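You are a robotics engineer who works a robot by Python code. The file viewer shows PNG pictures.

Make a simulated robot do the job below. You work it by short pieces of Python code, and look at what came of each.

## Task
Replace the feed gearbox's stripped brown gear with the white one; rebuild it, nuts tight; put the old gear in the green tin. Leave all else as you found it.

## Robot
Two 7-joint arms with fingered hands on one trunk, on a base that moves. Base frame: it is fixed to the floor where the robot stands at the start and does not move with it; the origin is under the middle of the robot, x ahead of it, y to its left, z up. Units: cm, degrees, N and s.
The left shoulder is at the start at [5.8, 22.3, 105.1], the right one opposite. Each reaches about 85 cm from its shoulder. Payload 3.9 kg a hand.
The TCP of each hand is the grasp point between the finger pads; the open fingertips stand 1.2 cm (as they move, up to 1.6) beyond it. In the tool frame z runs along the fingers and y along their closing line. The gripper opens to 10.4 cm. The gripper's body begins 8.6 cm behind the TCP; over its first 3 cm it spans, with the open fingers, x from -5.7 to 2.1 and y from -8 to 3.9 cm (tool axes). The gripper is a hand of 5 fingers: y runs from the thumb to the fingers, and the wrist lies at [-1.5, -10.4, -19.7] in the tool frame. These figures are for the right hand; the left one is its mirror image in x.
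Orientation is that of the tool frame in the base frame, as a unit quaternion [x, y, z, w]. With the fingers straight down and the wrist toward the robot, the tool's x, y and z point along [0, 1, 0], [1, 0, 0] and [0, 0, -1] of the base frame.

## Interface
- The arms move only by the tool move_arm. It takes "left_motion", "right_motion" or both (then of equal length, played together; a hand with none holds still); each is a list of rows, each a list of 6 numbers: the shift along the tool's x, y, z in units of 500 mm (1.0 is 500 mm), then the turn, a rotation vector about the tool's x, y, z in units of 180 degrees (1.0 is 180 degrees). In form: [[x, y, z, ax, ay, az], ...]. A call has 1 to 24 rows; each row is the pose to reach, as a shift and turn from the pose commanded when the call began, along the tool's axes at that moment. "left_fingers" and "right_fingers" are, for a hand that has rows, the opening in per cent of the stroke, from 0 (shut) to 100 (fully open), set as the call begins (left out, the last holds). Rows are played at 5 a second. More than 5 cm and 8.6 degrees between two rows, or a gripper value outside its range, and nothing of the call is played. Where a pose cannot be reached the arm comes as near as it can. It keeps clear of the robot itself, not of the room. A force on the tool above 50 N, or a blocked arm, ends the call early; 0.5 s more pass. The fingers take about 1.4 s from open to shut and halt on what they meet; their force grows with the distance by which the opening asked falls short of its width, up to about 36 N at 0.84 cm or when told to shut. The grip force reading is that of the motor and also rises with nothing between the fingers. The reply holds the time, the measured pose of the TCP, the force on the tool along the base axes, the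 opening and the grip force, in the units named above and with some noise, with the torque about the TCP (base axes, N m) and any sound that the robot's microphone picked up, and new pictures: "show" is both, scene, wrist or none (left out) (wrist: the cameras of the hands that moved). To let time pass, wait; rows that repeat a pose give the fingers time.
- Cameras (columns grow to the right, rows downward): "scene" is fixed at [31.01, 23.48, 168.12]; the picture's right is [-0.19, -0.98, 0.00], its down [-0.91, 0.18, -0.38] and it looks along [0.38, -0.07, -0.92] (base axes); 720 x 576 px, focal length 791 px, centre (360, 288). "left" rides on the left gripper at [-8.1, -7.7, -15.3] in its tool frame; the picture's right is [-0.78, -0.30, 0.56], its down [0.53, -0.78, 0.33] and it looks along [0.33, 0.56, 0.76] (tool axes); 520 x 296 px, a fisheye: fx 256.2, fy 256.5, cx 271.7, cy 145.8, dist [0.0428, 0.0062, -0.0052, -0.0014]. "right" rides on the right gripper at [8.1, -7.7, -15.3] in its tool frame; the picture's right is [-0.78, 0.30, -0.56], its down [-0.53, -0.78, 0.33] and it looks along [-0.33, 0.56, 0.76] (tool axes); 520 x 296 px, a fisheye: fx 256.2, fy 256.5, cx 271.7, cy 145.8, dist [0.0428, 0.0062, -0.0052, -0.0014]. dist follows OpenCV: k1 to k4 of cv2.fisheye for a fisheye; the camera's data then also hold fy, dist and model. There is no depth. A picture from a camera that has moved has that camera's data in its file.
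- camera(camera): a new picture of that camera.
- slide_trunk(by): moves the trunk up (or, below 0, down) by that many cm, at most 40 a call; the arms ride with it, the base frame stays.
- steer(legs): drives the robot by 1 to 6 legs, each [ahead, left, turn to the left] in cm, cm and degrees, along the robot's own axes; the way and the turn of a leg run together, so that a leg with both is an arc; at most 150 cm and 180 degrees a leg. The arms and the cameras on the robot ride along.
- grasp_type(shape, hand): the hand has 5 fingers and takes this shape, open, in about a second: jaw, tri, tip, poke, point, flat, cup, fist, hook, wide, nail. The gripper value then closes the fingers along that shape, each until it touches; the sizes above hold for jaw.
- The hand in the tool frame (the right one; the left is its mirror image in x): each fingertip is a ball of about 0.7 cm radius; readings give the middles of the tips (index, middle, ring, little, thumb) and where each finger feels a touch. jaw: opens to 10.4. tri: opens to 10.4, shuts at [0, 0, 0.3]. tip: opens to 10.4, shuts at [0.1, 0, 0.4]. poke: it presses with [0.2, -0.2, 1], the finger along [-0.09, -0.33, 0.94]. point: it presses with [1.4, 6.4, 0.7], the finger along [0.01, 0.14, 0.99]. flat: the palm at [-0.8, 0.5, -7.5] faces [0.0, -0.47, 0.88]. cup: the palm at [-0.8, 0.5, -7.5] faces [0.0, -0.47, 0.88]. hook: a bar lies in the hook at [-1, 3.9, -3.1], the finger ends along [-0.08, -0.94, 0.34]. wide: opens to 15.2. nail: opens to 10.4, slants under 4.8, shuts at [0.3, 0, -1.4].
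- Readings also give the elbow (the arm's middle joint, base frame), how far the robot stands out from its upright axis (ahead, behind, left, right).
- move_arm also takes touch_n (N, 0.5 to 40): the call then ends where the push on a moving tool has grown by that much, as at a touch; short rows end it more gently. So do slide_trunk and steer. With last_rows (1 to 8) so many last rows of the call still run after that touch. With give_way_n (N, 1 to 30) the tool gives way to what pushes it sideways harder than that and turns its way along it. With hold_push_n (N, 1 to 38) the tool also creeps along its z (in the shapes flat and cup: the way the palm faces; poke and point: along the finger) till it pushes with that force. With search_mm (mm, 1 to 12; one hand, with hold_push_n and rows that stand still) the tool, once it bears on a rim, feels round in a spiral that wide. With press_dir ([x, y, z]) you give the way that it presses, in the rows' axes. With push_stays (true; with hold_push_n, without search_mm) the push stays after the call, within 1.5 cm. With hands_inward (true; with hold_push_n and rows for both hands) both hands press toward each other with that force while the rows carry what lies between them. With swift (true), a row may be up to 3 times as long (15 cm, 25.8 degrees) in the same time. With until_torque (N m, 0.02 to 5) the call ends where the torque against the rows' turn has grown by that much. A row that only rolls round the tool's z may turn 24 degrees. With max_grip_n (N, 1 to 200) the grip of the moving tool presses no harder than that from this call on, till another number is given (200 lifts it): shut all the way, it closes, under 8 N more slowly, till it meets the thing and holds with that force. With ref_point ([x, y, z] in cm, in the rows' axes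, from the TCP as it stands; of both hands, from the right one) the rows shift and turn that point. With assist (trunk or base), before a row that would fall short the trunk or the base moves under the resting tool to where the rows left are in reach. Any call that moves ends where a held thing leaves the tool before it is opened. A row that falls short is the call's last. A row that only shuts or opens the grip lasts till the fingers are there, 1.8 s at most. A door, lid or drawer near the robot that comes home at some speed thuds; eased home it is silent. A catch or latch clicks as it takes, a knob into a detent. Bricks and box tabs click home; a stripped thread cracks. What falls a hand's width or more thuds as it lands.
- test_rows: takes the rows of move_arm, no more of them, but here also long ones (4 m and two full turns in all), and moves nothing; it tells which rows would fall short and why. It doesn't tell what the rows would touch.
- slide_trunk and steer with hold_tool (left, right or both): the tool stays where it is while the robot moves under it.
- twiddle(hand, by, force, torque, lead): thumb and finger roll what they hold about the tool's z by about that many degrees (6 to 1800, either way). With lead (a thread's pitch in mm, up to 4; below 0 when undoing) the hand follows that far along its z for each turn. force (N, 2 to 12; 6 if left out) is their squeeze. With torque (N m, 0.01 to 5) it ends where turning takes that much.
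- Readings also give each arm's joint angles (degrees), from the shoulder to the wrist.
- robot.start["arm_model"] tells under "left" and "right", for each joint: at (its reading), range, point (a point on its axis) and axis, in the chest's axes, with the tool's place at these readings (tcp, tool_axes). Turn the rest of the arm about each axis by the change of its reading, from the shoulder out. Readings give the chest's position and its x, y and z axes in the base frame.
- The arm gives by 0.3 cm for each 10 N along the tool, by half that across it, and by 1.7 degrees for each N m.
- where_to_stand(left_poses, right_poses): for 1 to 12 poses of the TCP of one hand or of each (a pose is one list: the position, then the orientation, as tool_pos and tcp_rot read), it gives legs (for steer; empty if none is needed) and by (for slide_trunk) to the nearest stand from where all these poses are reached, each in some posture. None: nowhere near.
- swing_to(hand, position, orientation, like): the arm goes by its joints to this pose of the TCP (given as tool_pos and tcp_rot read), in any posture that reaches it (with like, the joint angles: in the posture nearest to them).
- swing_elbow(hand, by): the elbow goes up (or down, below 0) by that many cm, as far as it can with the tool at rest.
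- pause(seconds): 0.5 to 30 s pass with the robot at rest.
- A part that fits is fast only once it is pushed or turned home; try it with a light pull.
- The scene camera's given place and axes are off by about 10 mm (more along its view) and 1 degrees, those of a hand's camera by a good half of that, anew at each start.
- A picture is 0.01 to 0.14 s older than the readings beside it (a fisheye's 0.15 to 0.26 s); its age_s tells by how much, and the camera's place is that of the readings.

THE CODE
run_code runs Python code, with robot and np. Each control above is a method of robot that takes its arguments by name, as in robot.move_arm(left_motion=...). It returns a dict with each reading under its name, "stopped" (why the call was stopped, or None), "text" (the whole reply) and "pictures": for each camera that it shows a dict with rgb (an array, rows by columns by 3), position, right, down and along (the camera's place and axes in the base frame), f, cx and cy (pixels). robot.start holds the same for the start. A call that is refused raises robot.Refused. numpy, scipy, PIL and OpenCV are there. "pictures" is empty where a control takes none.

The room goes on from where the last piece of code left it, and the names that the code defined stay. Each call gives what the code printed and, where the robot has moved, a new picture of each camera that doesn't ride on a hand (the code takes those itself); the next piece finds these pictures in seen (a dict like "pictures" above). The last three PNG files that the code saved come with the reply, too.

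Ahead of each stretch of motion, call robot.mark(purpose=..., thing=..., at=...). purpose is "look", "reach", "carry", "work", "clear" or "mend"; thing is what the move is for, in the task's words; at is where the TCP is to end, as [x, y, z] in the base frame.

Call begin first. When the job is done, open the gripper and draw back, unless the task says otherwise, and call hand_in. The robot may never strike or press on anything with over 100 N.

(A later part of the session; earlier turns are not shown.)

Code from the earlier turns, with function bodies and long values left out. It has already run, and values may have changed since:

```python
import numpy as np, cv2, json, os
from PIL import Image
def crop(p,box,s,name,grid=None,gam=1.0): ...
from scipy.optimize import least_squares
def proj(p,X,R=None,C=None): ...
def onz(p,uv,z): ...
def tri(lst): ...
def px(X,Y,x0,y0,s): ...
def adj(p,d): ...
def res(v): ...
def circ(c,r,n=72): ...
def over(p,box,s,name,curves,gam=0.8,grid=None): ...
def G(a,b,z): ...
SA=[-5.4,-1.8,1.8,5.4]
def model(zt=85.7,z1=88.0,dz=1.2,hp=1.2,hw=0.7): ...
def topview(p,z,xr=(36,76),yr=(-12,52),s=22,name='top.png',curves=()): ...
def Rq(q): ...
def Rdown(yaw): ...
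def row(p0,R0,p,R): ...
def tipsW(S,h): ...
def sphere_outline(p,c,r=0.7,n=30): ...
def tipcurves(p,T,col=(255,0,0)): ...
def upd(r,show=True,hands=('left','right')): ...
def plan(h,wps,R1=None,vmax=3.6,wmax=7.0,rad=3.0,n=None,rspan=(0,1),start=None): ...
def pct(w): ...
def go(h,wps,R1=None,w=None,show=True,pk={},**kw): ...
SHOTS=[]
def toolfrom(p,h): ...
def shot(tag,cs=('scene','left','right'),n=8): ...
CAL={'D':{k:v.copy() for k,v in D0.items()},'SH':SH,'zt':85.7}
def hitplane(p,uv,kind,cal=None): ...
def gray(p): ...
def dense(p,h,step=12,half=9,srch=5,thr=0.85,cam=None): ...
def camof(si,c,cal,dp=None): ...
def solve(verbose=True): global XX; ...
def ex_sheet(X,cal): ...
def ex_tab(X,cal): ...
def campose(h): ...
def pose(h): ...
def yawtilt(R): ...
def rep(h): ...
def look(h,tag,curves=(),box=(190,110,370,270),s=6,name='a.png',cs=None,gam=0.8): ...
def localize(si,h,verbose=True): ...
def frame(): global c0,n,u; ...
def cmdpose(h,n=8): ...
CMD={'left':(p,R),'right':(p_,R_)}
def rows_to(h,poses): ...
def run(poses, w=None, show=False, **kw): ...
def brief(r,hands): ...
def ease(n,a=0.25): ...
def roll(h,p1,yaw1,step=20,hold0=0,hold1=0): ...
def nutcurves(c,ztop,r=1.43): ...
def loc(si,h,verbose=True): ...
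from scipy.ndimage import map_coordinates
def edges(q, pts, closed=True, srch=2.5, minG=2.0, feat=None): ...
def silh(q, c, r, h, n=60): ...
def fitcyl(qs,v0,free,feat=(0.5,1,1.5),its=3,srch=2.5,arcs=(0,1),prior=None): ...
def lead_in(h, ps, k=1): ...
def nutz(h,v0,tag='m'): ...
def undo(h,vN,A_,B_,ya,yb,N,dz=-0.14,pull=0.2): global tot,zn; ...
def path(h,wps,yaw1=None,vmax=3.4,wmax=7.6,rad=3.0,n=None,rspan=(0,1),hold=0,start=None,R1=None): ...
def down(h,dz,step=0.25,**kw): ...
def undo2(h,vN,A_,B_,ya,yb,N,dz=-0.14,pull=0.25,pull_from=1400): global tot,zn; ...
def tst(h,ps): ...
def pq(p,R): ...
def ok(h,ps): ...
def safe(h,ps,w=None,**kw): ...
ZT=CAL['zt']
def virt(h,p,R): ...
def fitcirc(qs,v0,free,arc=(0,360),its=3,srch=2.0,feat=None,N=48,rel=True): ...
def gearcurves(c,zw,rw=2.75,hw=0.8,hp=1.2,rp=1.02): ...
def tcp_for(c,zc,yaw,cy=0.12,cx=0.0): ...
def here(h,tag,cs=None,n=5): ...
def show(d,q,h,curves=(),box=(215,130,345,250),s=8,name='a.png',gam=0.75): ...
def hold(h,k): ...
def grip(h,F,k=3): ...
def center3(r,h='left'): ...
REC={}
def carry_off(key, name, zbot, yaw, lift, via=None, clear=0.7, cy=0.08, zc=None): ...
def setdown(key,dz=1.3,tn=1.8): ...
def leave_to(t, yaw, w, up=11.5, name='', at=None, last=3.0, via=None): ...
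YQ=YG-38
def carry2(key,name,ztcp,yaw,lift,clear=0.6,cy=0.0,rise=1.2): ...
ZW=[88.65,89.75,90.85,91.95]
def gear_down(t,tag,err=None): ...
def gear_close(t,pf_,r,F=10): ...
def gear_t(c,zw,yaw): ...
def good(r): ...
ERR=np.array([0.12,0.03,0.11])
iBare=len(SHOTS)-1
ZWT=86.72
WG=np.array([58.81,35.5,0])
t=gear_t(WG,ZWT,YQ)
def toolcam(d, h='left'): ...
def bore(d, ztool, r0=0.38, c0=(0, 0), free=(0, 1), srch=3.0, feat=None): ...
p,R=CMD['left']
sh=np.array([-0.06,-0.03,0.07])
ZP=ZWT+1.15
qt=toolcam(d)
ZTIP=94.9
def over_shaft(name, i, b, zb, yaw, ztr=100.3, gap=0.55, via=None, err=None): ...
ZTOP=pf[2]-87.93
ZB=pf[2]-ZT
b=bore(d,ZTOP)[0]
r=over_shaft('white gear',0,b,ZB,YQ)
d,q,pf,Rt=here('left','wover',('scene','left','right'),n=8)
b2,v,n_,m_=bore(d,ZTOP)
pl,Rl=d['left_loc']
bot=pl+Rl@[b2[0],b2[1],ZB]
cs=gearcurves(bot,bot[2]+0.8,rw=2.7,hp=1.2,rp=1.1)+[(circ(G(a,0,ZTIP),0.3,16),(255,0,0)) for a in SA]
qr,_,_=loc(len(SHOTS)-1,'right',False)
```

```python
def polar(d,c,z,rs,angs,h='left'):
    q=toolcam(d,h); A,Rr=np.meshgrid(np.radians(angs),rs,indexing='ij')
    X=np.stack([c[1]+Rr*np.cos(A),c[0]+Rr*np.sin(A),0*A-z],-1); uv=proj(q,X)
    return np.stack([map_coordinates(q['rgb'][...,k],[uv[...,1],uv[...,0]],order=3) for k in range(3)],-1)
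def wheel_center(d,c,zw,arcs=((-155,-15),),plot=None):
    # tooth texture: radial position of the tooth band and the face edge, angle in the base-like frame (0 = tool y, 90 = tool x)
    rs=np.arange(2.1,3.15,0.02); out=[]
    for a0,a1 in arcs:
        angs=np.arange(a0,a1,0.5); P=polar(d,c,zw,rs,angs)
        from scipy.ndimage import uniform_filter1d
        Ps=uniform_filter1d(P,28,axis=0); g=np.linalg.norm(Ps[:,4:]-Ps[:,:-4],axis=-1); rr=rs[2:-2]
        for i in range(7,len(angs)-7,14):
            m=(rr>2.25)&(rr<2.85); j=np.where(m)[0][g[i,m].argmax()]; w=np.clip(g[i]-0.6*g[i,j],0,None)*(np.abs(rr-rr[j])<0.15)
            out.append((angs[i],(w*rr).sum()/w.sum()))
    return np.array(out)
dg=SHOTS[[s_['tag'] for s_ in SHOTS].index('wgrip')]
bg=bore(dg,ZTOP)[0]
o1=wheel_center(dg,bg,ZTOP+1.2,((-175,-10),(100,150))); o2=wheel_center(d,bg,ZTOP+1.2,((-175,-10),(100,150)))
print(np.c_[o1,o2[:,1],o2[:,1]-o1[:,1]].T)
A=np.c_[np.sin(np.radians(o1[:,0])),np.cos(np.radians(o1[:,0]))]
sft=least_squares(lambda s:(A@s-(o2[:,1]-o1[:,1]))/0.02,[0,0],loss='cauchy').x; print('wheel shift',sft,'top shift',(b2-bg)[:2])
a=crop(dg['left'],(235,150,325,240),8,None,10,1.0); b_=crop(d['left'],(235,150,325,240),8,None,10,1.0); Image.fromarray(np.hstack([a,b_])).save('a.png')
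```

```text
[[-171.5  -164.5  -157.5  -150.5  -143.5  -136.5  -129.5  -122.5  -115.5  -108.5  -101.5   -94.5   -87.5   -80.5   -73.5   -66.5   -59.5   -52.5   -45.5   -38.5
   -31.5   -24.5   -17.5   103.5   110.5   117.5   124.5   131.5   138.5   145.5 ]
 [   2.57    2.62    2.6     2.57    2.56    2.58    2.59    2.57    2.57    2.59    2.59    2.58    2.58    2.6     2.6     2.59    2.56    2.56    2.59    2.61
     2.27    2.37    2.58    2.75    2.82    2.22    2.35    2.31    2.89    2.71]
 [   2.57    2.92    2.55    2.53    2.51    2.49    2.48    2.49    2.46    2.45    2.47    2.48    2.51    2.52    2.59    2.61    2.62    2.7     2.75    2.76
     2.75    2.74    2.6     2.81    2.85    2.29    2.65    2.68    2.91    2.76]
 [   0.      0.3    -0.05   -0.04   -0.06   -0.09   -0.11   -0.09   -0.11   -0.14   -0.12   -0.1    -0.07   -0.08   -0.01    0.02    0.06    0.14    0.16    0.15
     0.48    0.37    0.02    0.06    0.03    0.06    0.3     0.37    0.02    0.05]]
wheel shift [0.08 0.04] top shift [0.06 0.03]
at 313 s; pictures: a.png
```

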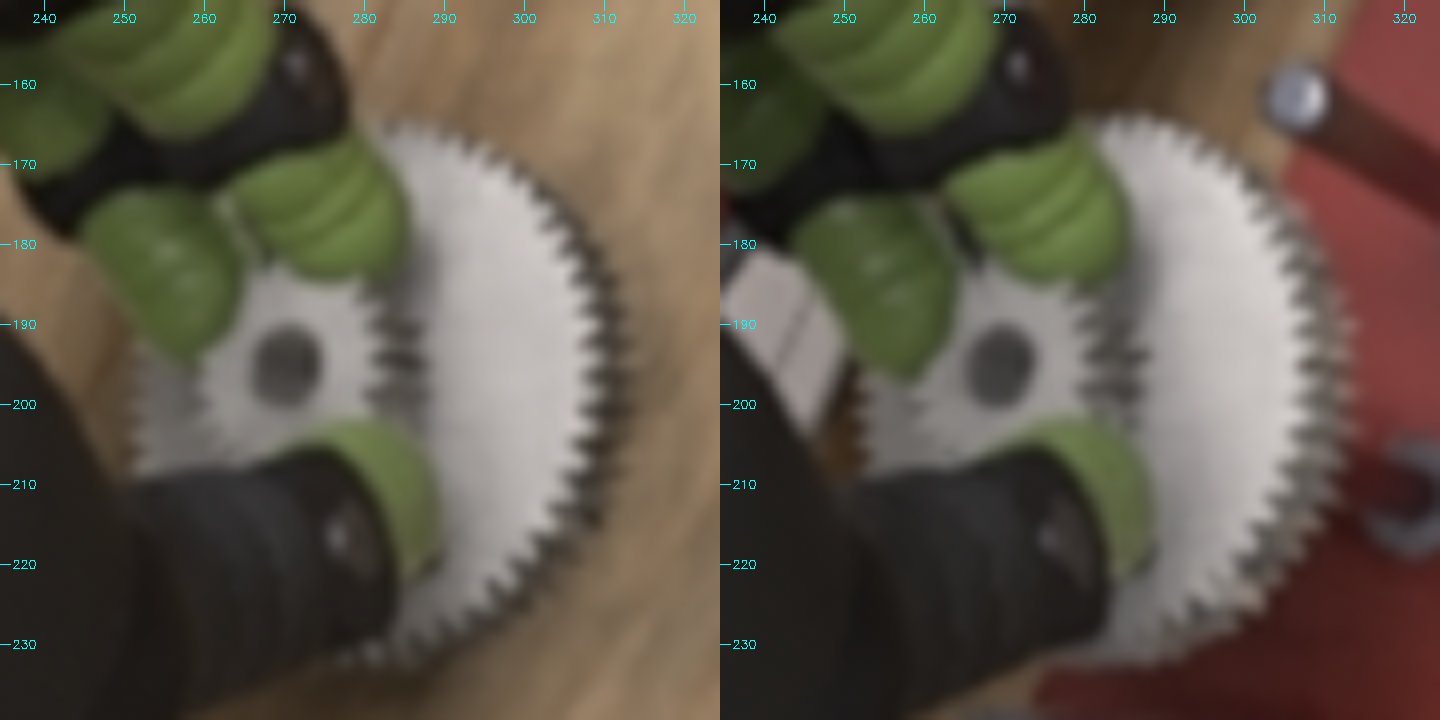

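```python
def slide_on(diff,zseat,tn=2.5,first=1.3,extra=0.35):
    h='left'; p,R=CMD[h]; p1=p-np.array([diff[0],diff[1],0])
    zs=[0.1]+list(np.arange(0.28,first,0.18)); z=zs[-1]; total=p[2]-zseat+extra
    while z<total-0.9: z+=0.48; zs.append(z)
    while z<total: z+=0.22; zs.append(z)
    if len(zs)>24:
        k=len(zs)-24; zs=zs[:7]+list(np.linspace(zs[7],zs[-5],13))+zs[-4:]
    return run({h:[(p1-[0,0,z],R) for z in zs]},touch_n=tn)
diff=bot-G(SA[0],0,ZTIP)
r=slide_on(diff,ZW[0]-0.8+ZB-0.1)
d,q,pf,Rt=here('left','won',('left','right')); print('underside z',pf[2]-ZB,'seat',ZW[0]-0.8)
cs=gearcurves(G(SA[0],0,0),pf[2]-ZB+0.8,rw=2.7,hp=1.2,rp=1.1)
over(q,(215,140,335,250),8,'a.png',cs,1.0)
qr,_,_=loc(len(SHOTS)-1,'right',False); over(qr,(145,10,235,90),12,'b.png',cs,0.75)
```

```text
t 317.6 left [62.87 23.39 90.15] [  0.13  -0.13 -34.9 ] F [1.7, 0.9, 1.4] T [0.01, -0.01, -0.01] w 1.08 g 9.8 left_touch=[[-0.5, 0.6, 0.36], [0.64, 0.62, 0.3], None, None, [0.07, -1.0, 0.34]]
    ["stopped in row 23 (left hand): the force on the tool changed by as much as was asked; the commanded pose now lies on the row's line, as far along as the tool got"]
  here won 82 loc [62.93 23.34 90.1 ] [  0.12  -0.12 -34.92] cam [62.87 23.39 90.15] cmd [62.74 23.39 90.02] err [ 0.17 -0.03  0.09]
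underside z 87.75805047070772 seat 87.85000000000001
at 318 s; pictures: scene, a.png, b.png
```

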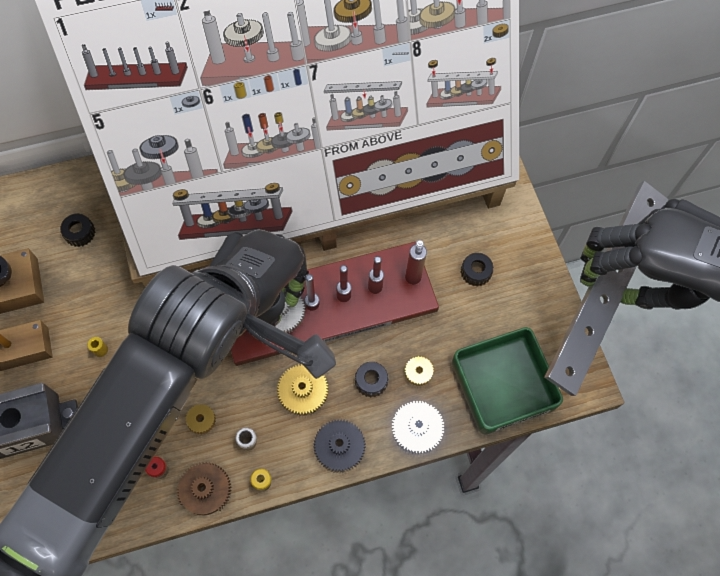

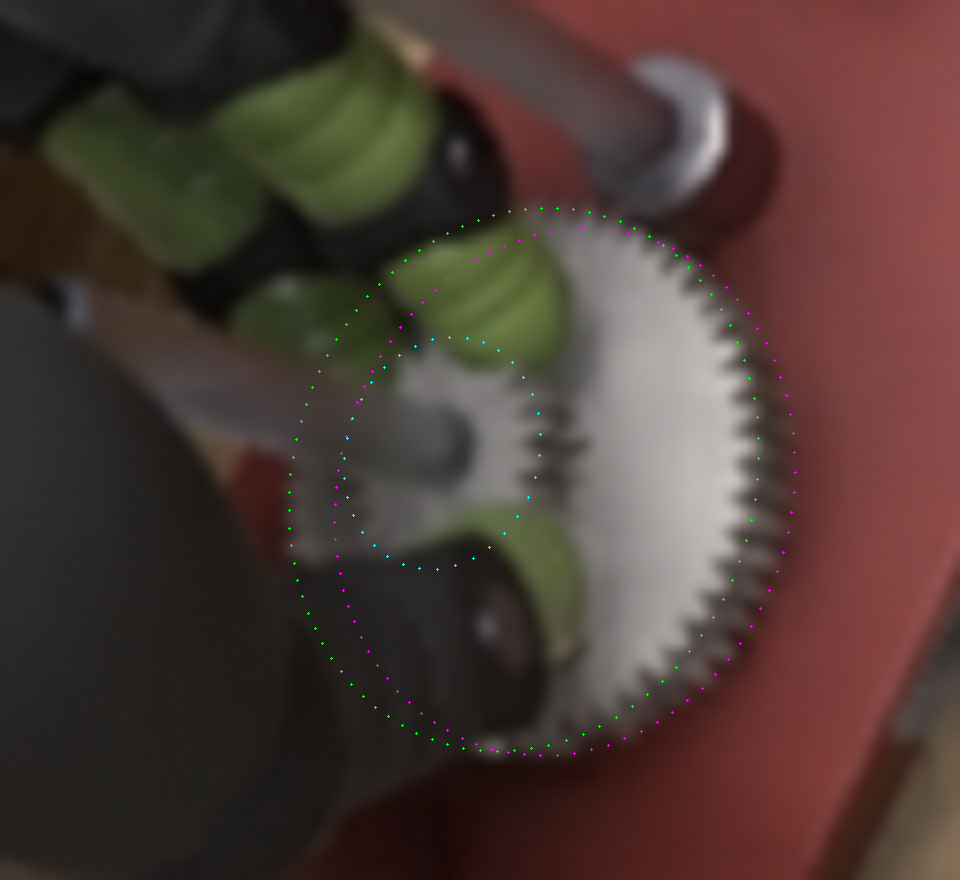

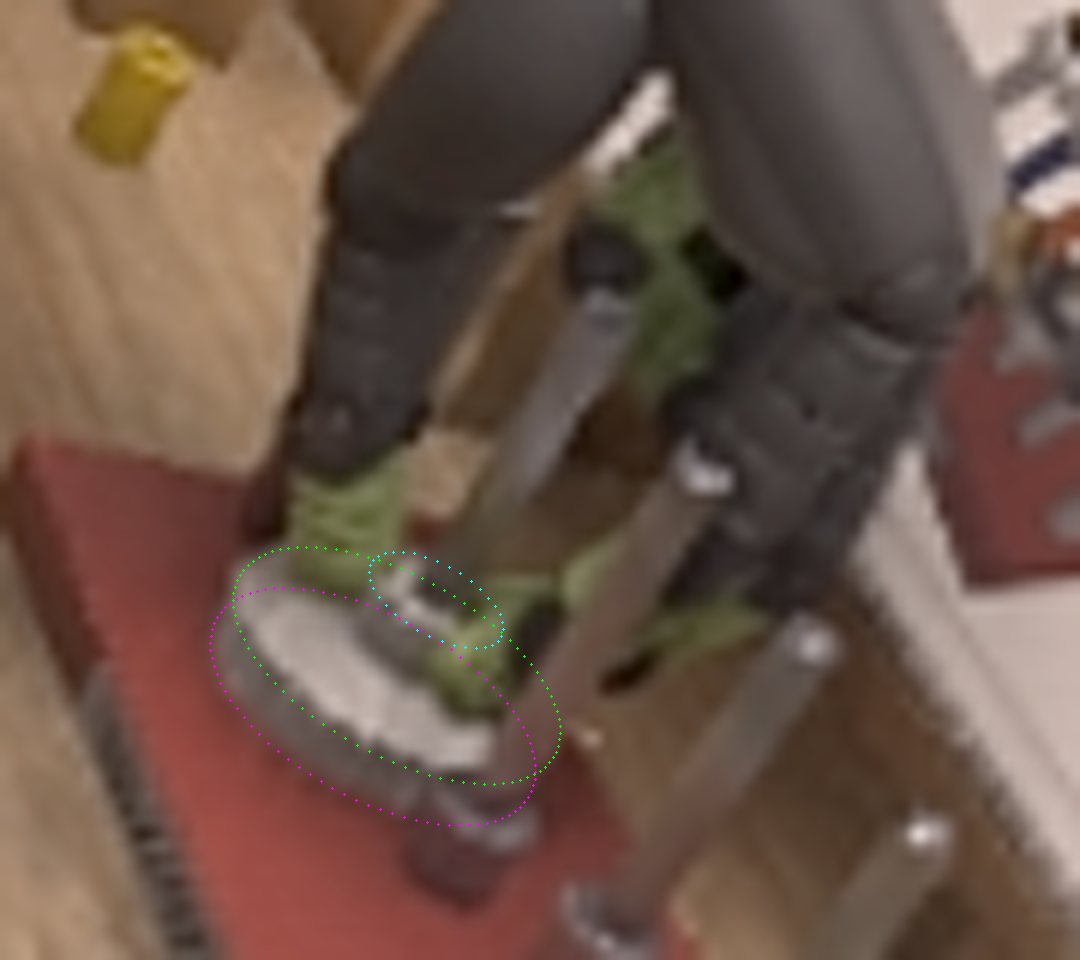

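```python
iW=[s_['tag'] for s_ in SHOTS].index('wover'); sc=camof(iW,'scene',CAL); scb=camof(iBare,'scene',CAL)
POS={}
for k,z,r0,cam_ in [('g2',87.92,0.38,sc),('g3',87.92,0.38,sc),('g4',87.92,0.38,sc),('g1',87.92,0.38,sc),('sp1',ZT+4.35,0.8,scb),('sp2',ZT+3.25,0.8,scb),('sp3',ZT+2.15,0.8,scb)]:
    c=REC[k]['park_pf']+Rdown(YQ)@[0.03,-0.05 if k[0]=='g' else 0.08,0]
    v,n_,m_=fitcirc([cam_],[c[0],c[1],z,r0],[0,1],N=32); POS[k]=v[:3]; print(k,v,n_,m_,'released',c[:2])
ERR=np.array([0.14,0.02,0.10])
t=gear_t(POS['g2'],ZWT-0.02,YQ)
r=leave_to(t-ERR,YQ,3.1,up=8,name='yellow gear',last=2.5)
r,d,q,pf,Rt=gear_down(t,'g2re')
b,v,n_,m_=bore(d,pf[2]-87.92); print(b,n_,m_)
over(toolcam(d),(225,150,330,240),10,'a.png',gearcurves(v,v[2]-1.2,rw=2.7,hp=1.2,rp=1.1)+[circ(v[:3],v[3],20)],0.9)
```

```text
g2 [54.14 22.78 87.92  0.38] 32 0.14 released [54.21 22.79]
g3 [47.48 20.24 87.92  0.38] 32 0.07 released [47.47 20.19]
g4 [47.55 11.85 87.92  0.38] 32 0.1 released [47.6  11.92]
g1 [46.16 34.52 87.92  0.38] 32 0.1 released [46.37 34.32]
sp1 [52.38 43.03 90.28  0.8 ] 32 0.1 released [52.58 42.98]
sp2 [58.03 41.94 89.18  0.8 ] 32 0.09 released [58.   42.03]
sp3 [63.37 43.25 88.08  0.8 ] 32 0.09 released [63.49 43.33]
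t 321.3 left [54.18 22.59 90.58] [  0.07   0.05 -34.8 ] F [0.1, -0.1, -0.3] T [0.01, -0.01, -0.01] w 3.29 g 0.0
t 322.5 left [54.06 22.7  88.19] [  0.1   -0.11 -34.98] F [-0.5, 0.3, 0.7] T [0.04, 0.01, 0.01] w 3.29 g 0.1 left_mean force=[-0.2, -0.21, -0.01]
  here g2re 83 loc [54.14 22.65 88.18] [  0.1   -0.14 -34.93] cam [54.06 22.7  88.19] cmd [54.02 22.75 88.07] err [ 0.09 -0.08  0.12]
  off [-0.05 -0.1   0.02]
[ 0.14 -0.11  0.27] 21 0.24
at 323 s; pictures: scene, a.png
```

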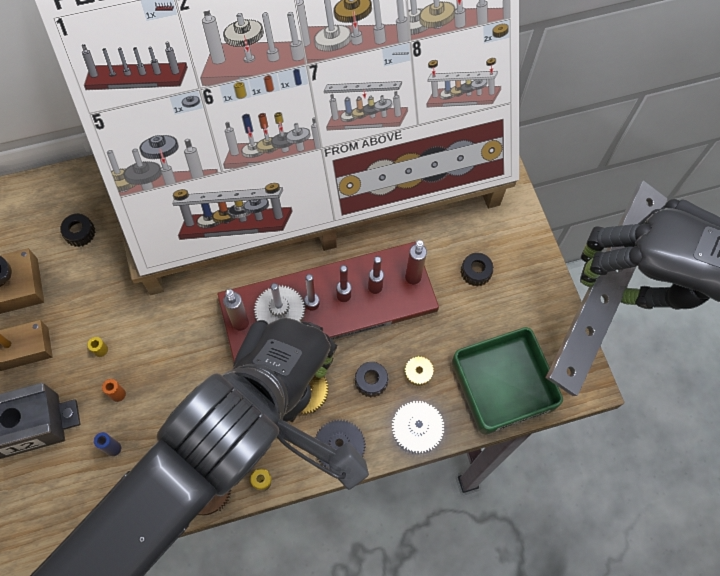

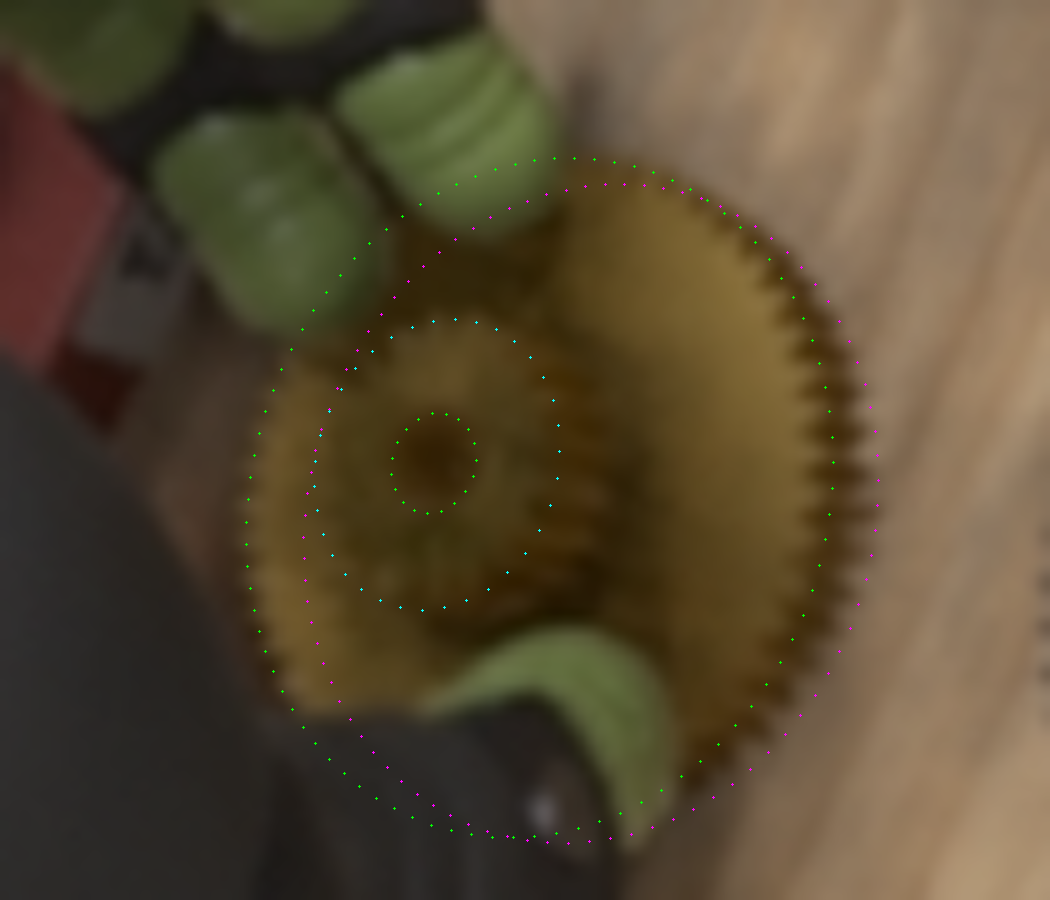

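```python
p,R=CMD['left']; sh=np.array([0.02,0.1,0.0])
r=run({'left':[(p+sh,R),(p+sh+[0,0,0.001],R),(p+sh,R)]},{'left':0},max_grip_n=10); print([r['left_fingertips'][i] for i in (0,1,4)],center3(r))
d,q,pf,Rt=here('left','g2regrip',n=10); ZTOP=pf[2]-87.92; ZB=pf[2]-ZT
def logimg(d,h='left'):
    e=dict(d); p_=dict(d[h]); a=np.clip(p_['rgb'],1,255); p_['rgb']=255*(a/255)**0.45*1.0; e[h]=p_; return e
b,v,n_,m_=bore(logimg(d),ZTOP); print(b,n_,m_)
def teeth(q,c,z,r0,r1,a0,a1,N=None,Ns=None):
    # world angles; returns phase (deg, of a tooth centre) from the brightness in the tooth band
    angs=np.arange(a0,a1,0.25); A,Rr=np.meshgrid(np.radians(angs),np.linspace(r0,r1,5),indexing='ij')
    uv=proj(q,np.stack([c[0]+Rr*np.cos(A),c[1]+Rr*np.sin(A),0*A+z],-1)); g=np.log(gray(q)+5)
    s=map_coordinates(g,[uv[...,1],uv[...,0]],order=3).mean(1); s=s-np.polyval(np.polyfit(angs-angs.mean(),s,3),angs-angs.mean()); w=np.hanning(len(s))
    F=lambda n:(s*w*np.exp(-1j*n*np.radians(angs))).sum()/w.sum()*2
    if Ns is not None: return {n:round(abs(F(n)),3) for n in Ns}
    f=F(N); return (-np.degrees(np.angle(f))/N)%(360/N),abs(f)
tg={s_['tag']:i for i,s_ in enumerate(SHOTS)}
qw=camof(tg['abovePlate'],'right',CAL)
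print(teeth(qw,WG,ZWT,2.52,2.66,0,360,Ns=range(48,58))); print(teeth(camof(tg['wdown'],'left',CAL),[58.83,35.5],87.9,0.92,1.05,60,330,Ns=range(16,24)))
print(teeth(sc,POS['g2'],ZWT,2.52,2.66,0,360,Ns=range(48,58)),teeth(sc,POS['g3'],ZWT,2.52,2.66,0,360,Ns=range(48,58)),teeth(sc,POS['g4'],ZWT,2.52,2.66,0,360,Ns=range(48,58)))
print([teeth(sc,POS[k],87.92,0.92,1.05,0,360,Ns=range(17,23)) for k in ['g2','g3','g4']])
over(toolcam(d),(225,150,330,240),10,'a.png',gearcurves(v,v[2]-1.2,rw=2.7,hp=1.2,rp=1.1)+[circ(v[:3],v[3],20)],0.6)
```

```text
t 324.2 left [54.06 22.76 88.2 ] [  0.13  -0.12 -35.  ] F [-0.9, -0.9, 0.4] T [0.01, -0.04, -0.04] w 0.94 g 7.1 left_mean force=[-0.04, -0.22, 0.53] left_touch=[[-0.67, 0.61, 0.4], [0.63, 0.78, 0.33], None, None, [0.11, -1.04, 0.36]]
[[-0.84, 1.04, 0.44], [0.88, 1.36, 0.4], [0.04, -1.5, 0.3]] (array([ 0.24, -0.01]), np.float64(1.507230775846687))
  here g2regrip 84 loc [54.11 22.71 88.21] [  0.15  -0.15 -34.94] cam [54.06 22.76 88.2 ] cmd [54.04 22.85 88.07] err [ 0.06 -0.12  0.13]
[ 0.13 -0.15  0.28] 20 0.15
{48: np.float64(0.02), 49: np.float64(0.019), 50: np.float64(0.04), 51: np.float64(0.119), 52: np.float64(0.248), 53: np.float64(0.139), 54: np.float64(0.016), 55: np.float64(0.018), 56: np.float64(0.006), 57: np.float64(0.024)}
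{16: np.float64(0.005), 17: np.float64(0.005), 18: np.float64(0.019), 19: np.float64(0.07), 20: np.float64(0.113), 21: np.float64(0.102), 22: np.float64(0.053), 23: np.float64(0.017)}
{48: np.float64(0.012), 49: np.float64(0.021), 50: np.float64(0.099), 51: np.float64(0.256), 52: np.float64(0.272), 53: np.float64(0.083), 54: np.float64(0.015), 55: np.float64(0.008), 56: np.float64(0.01), 57: np.float64(0.012)} {48: np.float64(0.01), 49: np.float64(0.006), 50: np.float64(0.07), 51: np.float64(0.15), 52: np.float64(0.085), 53: np.float64(0.035), 54: np.float64(0.072), 55: np.float64(0.051), 56: np.float64(0.014), 57: np.float64(0.006)} {48: np.float64(0.01), 49: np.float64(0.014), 50: np.float64(0.015), 51: np.float64(0.136), 52: np.float64(0.212), 53: np.float64(0.094), 54: np.float64(0.021), 55: np.float64(0.023), 56: np.float64(0.023), 57: np.float64(0.014)}
[{17: np.float64(0.018), 18: np.float64(0.04), 19: np.float64(0.216), 20: np.float64(0.29), 21: np.float64(0.143), 22: np.float64(0.012)}, {17: np.float64(0.051), 18: np.float64(0.04), 19: np.float64(0.206), 20: np.float64(0.254), 21: np.float64(0.108), 22: np.float64(0.022)}, {17: np.float64(0.029), 18: np.float64(0.054), 19: np.float64(0.11), 20: np.float64(0.143), 21: np.float64(0.082), 22: np.float64(0.015)}]
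at 324 s; pictures: scene, a.png
```

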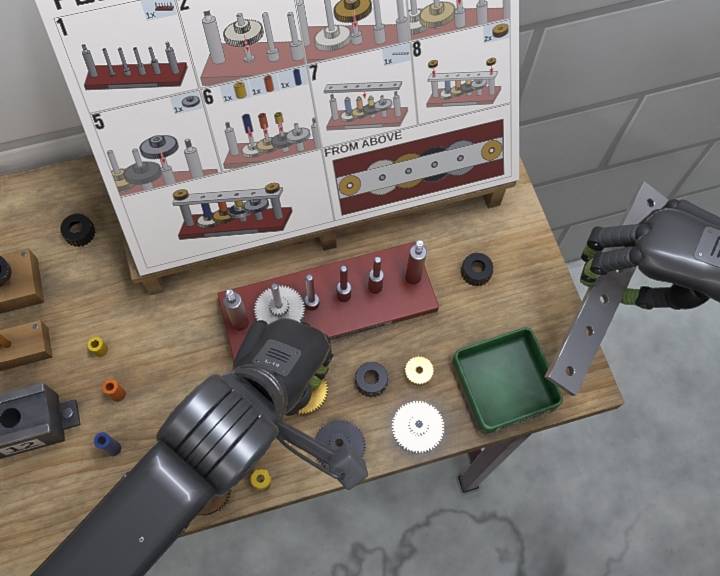

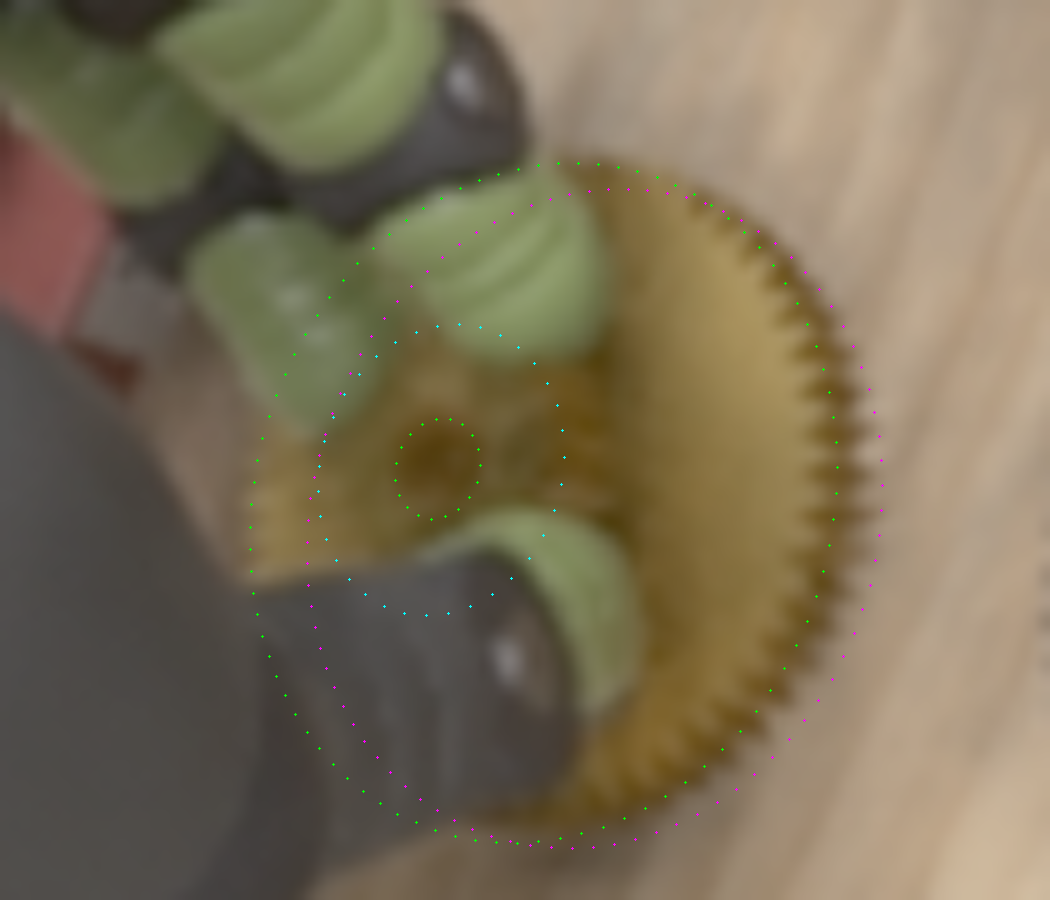

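```python
from scipy.ndimage import uniform_filter1d, gaussian_filter1d
from scipy.optimize import minimize
def toothsig(q,g,c,z,rs,arcs,N):
    tot=0;wsum=0
    for a0,a1 in arcs:
        st=360/N/12; angs=np.arange(a0,a1,st); A,Rr=np.meshgrid(np.radians(angs),rs,indexing='ij')
        uv=proj(q,np.stack([c[0]+Rr*np.cos(A),c[1]+Rr*np.sin(A),0*A+z],-1))
        s=map_coordinates(g,[uv[...,1],uv[...,0]],order=3,prefilter=False).mean(1); s=s-uniform_filter1d(s,12,mode='nearest')
        s=s/np.sqrt(gaussian_filter1d(s*s,14,mode='nearest')+0.01**2)
        w=np.minimum(1,np.minimum(np.arange(len(s)),np.arange(len(s))[::-1])/10)
        tot=tot+(s*w*np.exp(-1j*N*np.radians(angs))).sum(); wsum+=w.sum()
    return tot/wsum*np.sqrt(2)
from scipy.ndimage import spline_filter
def toothfit(q,c,z,arcs,N=52,rs=(2.48,2.54,2.6),span=0.2,fix=False):
    g=spline_filter(np.log(gray(q)+3).astype(float),3); rs=np.array(rs); c=np.array(c[:2],float)
    if not fix:
        cand=[c+[a,b] for a in np.arange(-span,span+.01,0.04) for b in np.arange(-span,span+.01,0.04)]
        c=max(cand,key=lambda x:abs(toothsig(q,g,x,z,rs,arcs,N)))
        c=minimize(lambda x:-abs(toothsig(q,g,x,z,rs,arcs,N)),c,method='Nelder-Mead',options=dict(xatol=1e-3,fatol=1e-4,initial_simplex=[c,c+[.02,0],c+[0,.02]])).x
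    f=toothsig(q,g,c,z,rs,arcs,N); return c,(-np.degrees(np.angle(f))/N)%(360/N),abs(f)
def inhand(d,zw,c0=(0.05,-0.07)):
    c,ph,co=toothfit(toolcam(d),[c0[1],c0[0]],-zw,[(-178,-22)]); return np.array([c[1],c[0]]).round(3),round(ph,2),round(co,2)
for tag,zw,ref in [('wgrip',1.56,'bore -0.03 -0.14'),('wover',1.56,'bore 0.04 -0.10'),('won',1.5,''),('g4grip3',1.41,'-0.05 -0.02'),('g4over',1.41,''),('g3grip',1.48,'0.04 -0.01'),('g3over',1.48,''),('g2grip',1.48,'-0.03 -0.10'),('g2over',1.48,''),('g2re',1.47,''),('g2regrip',1.49,'')]:
    print(tag,inhand(SHOTS[tg[tag]] if tag in tg else SHOTS[-1],zw),ref)
```

```text
wgrip (array([ 0.03, -0.08]), np.float64(5.5), np.float64(0.91)) bore -0.03 -0.14
wover (array([ 0.08, -0.01]), np.float64(0.13), np.float64(0.89)) bore 0.04 -0.10
won (array([ 0.09, -0.11]), np.float64(4.91), np.float64(0.92)) 
g4grip3 (array([ 0.04, -0.03]), np.float64(5.74), np.float64(0.7)) -0.05 -0.02
g4over (array([0.08, 0.04]), np.float64(1.02), np.float64(0.36)) 
g3grip (array([0.12, 0.02]), np.float64(3.63), np.float64(0.79)) 0.04 -0.01
g3over (array([0.22, 0.03]), np.float64(6.43), np.float64(0.48)) 
g2grip (array([-0.01, -0.11]), np.float64(5.18), np.float64(0.88)) -0.03 -0.10
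g2over (array([ 0.06, -0.02]), np.float64(5.27), np.float64(0.74)) 
g2re (array([ 0.18, -0.03]), np.float64(4.86), np.float64(0.76)) 
g2regrip (array([ 0.16, -0.02]), np.float64(4.65), np.float64(0.81))
at 324 s; pictures: none, as the robot has not moved
```

```python
dS=shot('phase1',('scene',),n=16); scS=camof(len(SHOTS)-1,'scene',CAL)
def pin_phase(q,i,arcs=((95,265),),fix=True): return toothfit(q,G(SA[i],0,0),ZW[i]+1.2,arcs,N=20,rs=(0.92,0.98,1.04),span=0.08,fix=fix)
print(pin_phase(scS,0),pin_phase(scS,0,fix=False))
ph1=pin_phase(scS,0)[1]
def toothdots(c,z,r,N,ph): 
    a=np.radians(ph+np.arange(N)*360/N); return np.c_[c[0]+r*np.cos(a),c[1]+r*np.sin(a),0*a+z]
over(scS,(250,280,310,335),16,'b.png',[(toothdots(G(SA[0],0,0),ZW[0]+1.2,1.03,20,ph1),(255,0,0))],1.3)
b=np.array([0.11,-0.05])
r=over_shaft('yellow gear',1,b,ZB,YQ,ztr=99.3); print([r['left_fingertips'][i] for i in (0,1,4)],center3(r))
d,q,pf,Rt=here('left','g2hover',('scene','left','right'),n=8)
c_,ph,co=inhand(d,ZB-0.8); b2=c_-[0.05,0.04]; print(c_,ph,co,bore(logimg(d),ZTOP)[0])
pl,Rl=d['left_loc']; bot=pl+Rl@[b2[0],b2[1],ZB]; diff=bot-G(SA[1],0,ZTIP); print('diff',diff)
cs=gearcurves(bot,bot[2]+0.8,rw=2.7,hp=1.2,rp=1.1)+[circ(bot+[0,0,2],0.38,20)]+[(circ(G(a,0,ZTIP),0.3,16),(255,0,0)) for a in SA]
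over(q,(225,120,345,270),7,'a.png',cs,0.7)
```

```text
(array([62.84, 23.47]), np.float64(1.9823325048437084), np.float64(0.8603501650852262)) (array([62.8 , 23.45]), np.float64(1.038692320061858), np.float64(1.0143585200882093))
t 327.7 left [63.11 19.57 97.63] [  0.12  -0.15 -34.81] F [-0.4, 0.6, -2.0] T [0.02, 0.03, 0.02] w 0.95 g 10.0 left_mean force=[-0.12, -0.1, -1.63] left_touch=[[-0.58, 0.65, 0.42], [0.71, 0.92, 0.33], None, None, [0.18, -0.89, 0.28]]
[[-0.84, 1.04, 0.44], [0.88, 1.36, 0.4], [-0.04, -1.46, 0.31]] (array([0.24, 0.01]), np.float64(1.494944601786016))
  here g2hover 86 loc [63.03 19.65 97.67] [  0.11  -0.11 -34.94] cam [63.11 19.57 97.63] cmd [62.89 19.74 97.63] err [ 0.17 -0.11  0.03]
[0.14 0.1 ] 6.71 0.73 [ 0.11 -0.06  0.28]
diff [ 0.08 -0.18  0.49]
at 328 s; pictures: scene, b.png, a.png
```

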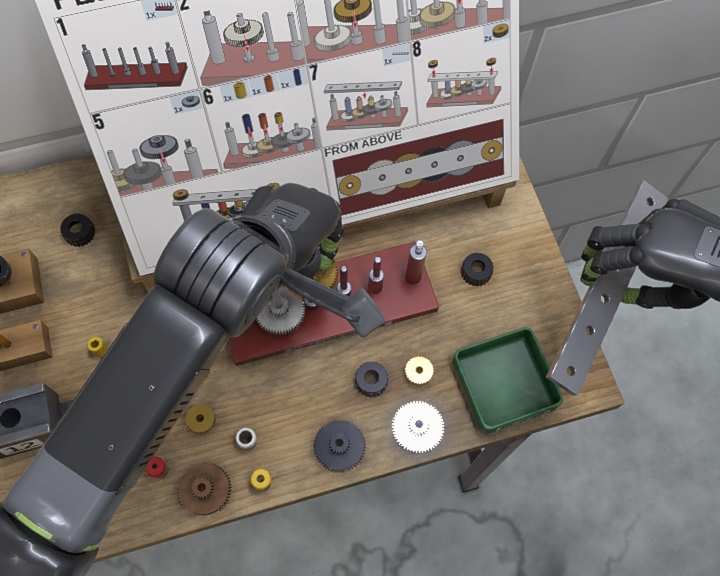

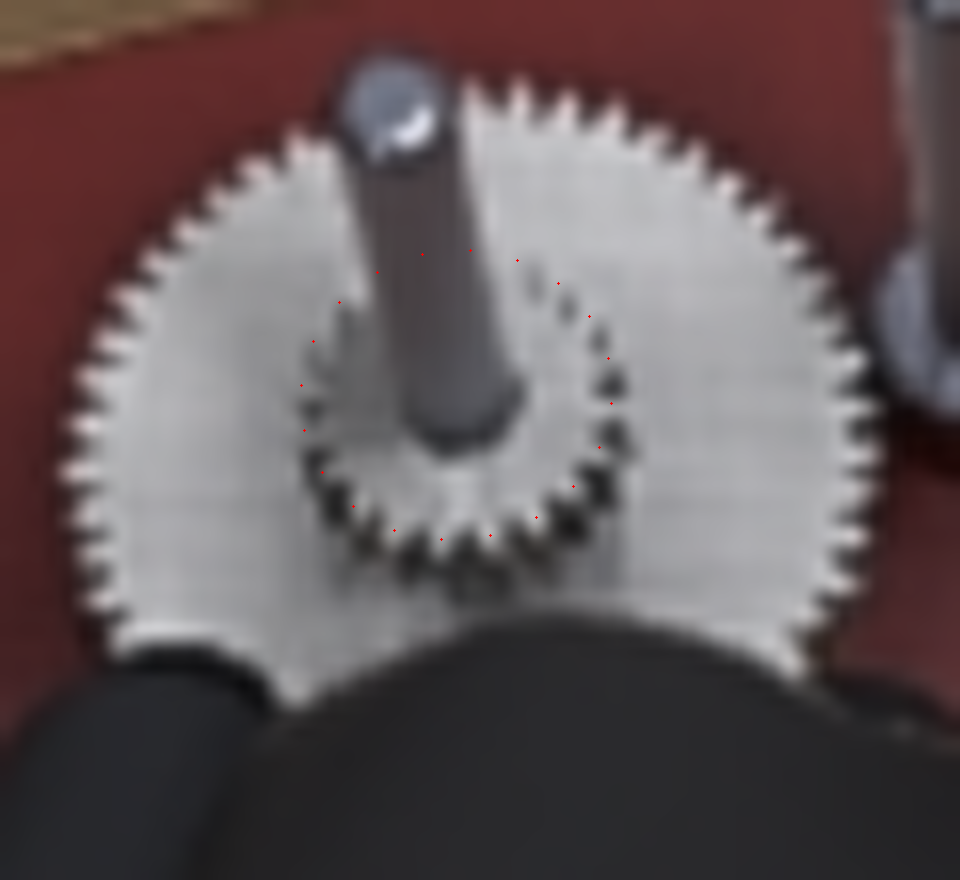

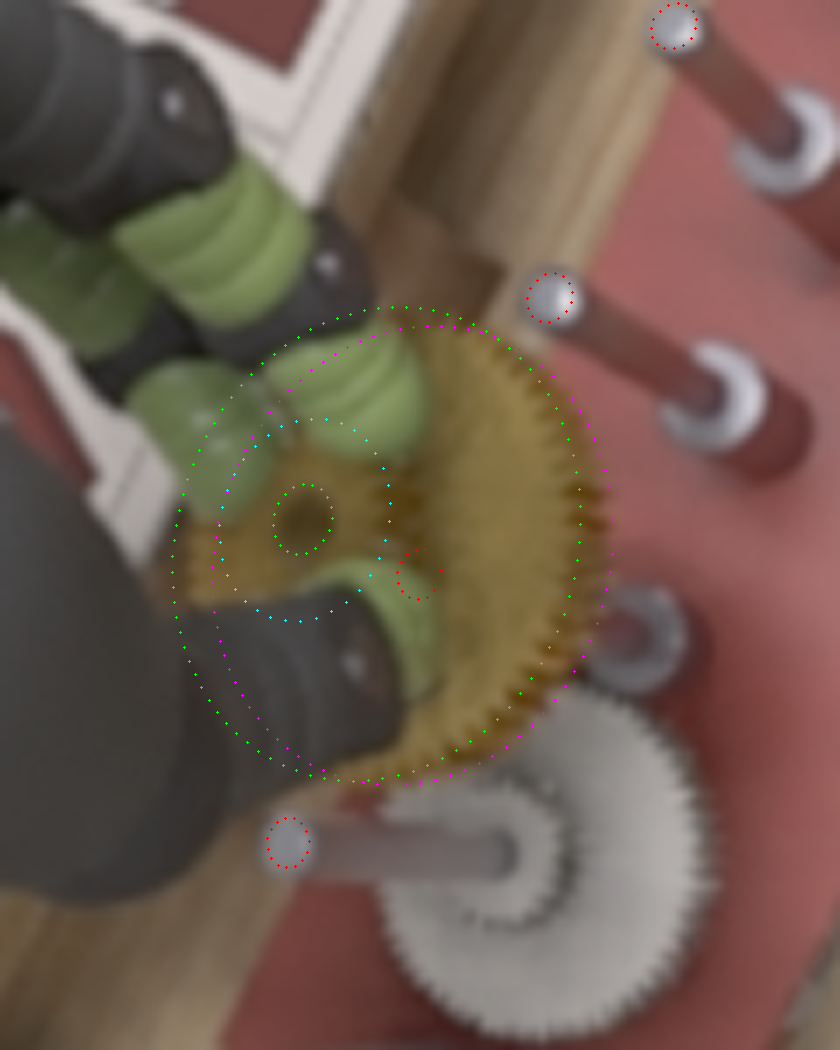

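```python
import inspect
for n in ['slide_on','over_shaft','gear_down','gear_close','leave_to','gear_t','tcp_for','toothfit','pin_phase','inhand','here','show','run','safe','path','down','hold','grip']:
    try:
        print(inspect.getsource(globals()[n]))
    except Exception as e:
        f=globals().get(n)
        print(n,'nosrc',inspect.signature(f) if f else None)
print(CMD['left'],ZB,ZTOP,diff,ph1)
```

```text
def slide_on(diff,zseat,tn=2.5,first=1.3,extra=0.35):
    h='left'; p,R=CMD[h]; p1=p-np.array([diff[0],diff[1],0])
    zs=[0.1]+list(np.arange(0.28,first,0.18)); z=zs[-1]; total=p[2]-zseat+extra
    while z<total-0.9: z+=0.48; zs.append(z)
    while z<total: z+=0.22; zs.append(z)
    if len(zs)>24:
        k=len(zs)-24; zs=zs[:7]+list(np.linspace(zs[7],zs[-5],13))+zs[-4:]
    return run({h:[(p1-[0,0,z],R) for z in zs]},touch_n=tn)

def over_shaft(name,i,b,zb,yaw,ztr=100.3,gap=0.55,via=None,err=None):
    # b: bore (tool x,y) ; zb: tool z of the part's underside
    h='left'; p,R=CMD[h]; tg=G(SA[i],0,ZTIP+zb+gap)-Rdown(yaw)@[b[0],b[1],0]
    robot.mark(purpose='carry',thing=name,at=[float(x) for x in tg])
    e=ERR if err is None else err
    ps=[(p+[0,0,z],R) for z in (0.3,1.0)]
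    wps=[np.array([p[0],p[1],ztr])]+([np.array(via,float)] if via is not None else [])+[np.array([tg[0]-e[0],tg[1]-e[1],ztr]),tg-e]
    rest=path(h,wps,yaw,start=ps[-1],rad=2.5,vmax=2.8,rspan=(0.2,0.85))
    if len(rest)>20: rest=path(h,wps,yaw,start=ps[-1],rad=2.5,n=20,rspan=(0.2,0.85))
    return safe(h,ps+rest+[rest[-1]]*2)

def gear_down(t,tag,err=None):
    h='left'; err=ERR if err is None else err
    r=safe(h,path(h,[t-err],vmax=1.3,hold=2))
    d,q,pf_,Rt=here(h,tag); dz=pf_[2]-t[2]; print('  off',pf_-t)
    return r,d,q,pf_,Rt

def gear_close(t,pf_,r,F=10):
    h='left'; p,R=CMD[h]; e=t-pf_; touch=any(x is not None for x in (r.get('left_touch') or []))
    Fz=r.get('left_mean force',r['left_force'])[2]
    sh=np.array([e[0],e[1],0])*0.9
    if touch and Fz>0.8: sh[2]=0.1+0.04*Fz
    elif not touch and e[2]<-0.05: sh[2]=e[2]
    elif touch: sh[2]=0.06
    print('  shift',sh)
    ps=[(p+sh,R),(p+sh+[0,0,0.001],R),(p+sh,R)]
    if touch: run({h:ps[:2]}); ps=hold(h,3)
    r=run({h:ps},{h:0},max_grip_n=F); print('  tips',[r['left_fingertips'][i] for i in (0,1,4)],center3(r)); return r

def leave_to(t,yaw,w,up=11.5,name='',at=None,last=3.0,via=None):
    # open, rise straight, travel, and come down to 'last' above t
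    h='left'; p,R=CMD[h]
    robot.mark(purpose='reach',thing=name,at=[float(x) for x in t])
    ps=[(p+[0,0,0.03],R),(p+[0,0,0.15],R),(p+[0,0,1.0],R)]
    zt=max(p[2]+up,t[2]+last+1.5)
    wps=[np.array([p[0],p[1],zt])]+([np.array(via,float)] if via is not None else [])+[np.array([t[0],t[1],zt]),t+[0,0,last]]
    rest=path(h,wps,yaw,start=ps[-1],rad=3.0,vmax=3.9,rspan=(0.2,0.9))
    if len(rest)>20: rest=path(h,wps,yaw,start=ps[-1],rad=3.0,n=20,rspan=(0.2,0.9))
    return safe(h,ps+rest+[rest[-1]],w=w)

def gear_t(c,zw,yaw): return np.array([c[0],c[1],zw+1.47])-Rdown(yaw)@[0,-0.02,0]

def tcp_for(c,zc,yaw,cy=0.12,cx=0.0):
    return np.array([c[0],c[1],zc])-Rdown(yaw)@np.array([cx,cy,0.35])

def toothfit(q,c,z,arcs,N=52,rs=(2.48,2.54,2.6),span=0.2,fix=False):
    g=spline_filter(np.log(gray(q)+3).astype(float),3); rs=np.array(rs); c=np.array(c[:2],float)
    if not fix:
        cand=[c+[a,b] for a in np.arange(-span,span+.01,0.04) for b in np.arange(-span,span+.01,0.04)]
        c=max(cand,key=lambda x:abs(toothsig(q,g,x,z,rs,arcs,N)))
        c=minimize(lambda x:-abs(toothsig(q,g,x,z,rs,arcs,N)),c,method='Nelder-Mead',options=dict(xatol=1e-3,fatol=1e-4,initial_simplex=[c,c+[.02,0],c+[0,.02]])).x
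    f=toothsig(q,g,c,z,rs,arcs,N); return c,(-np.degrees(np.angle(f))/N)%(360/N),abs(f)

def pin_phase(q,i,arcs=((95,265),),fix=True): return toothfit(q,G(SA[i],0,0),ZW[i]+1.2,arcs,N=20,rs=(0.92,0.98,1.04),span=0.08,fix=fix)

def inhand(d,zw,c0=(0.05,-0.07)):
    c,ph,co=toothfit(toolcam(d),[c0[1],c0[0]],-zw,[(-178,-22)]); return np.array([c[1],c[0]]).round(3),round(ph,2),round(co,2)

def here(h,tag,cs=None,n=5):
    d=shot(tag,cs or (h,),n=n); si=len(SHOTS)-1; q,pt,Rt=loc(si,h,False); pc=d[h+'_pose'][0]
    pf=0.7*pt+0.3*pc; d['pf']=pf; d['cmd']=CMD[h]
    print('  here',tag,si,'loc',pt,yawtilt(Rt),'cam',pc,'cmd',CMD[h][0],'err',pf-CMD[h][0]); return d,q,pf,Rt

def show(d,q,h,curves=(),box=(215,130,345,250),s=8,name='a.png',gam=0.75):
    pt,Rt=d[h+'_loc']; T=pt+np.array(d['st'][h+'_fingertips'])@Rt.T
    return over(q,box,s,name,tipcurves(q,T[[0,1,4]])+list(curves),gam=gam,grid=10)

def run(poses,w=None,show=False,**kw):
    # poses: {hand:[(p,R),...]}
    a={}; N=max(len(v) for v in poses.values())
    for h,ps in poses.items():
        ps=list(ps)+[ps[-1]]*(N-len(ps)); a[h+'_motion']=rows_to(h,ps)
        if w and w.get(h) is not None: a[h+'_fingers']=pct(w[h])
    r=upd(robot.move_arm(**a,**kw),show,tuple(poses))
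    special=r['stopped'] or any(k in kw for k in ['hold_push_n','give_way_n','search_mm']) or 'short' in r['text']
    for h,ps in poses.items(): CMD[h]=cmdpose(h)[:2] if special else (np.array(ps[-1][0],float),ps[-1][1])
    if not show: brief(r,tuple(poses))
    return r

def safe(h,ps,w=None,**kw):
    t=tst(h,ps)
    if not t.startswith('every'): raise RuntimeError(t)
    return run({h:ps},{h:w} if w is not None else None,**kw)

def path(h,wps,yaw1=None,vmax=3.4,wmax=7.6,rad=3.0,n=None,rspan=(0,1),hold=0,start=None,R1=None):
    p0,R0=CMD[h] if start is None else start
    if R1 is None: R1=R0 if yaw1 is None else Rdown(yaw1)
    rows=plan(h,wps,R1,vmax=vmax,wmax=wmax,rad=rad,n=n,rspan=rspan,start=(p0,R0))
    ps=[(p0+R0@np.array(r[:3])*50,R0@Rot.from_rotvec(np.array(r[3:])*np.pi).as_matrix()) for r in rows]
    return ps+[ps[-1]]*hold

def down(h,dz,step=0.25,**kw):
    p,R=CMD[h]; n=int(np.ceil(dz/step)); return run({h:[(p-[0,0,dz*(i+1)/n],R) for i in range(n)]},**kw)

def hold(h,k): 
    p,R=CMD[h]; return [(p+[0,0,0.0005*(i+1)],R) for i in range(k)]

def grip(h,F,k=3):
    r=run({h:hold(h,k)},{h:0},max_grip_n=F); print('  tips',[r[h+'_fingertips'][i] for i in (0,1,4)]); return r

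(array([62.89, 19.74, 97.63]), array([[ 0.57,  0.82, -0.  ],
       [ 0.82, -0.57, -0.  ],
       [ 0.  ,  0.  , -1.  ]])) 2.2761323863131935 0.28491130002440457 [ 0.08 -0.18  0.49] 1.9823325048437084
at 328 s; pictures: none, as the robot has not moved
```

```python
h='left'
d,q,pf,Rt=here('left','y_over2',('left','right','scene'))
b2=np.array([0.07,0.02])
bc=pf+Rt@[b2[0],b2[1],ZB]; diff=bc-G(SA[1],0,ZTIP); print('diff',diff)
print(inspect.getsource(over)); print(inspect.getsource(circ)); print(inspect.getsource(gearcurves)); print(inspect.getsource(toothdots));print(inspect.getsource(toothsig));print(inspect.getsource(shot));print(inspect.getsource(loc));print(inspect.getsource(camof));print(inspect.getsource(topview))
show(d,q,'left',[circ(pf+Rt@[b2[0],b2[1],ZTOP],0.38),circ(G(SA[1],0,ZTIP),0.35)],box=(170,110,400,290),s=5,name='a.png')
print(d.keys())
```

```text
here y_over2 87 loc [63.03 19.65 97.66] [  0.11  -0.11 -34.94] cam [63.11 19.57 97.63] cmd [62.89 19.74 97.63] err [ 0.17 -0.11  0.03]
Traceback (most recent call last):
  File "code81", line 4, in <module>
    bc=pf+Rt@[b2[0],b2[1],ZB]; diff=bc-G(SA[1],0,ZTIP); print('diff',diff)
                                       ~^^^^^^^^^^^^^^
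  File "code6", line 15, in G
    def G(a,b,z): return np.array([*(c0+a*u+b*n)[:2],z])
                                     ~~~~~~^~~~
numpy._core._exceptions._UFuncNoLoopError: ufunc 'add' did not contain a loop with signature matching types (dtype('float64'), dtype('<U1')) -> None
at 328 s; pictures: none, as the robot has not moved
```

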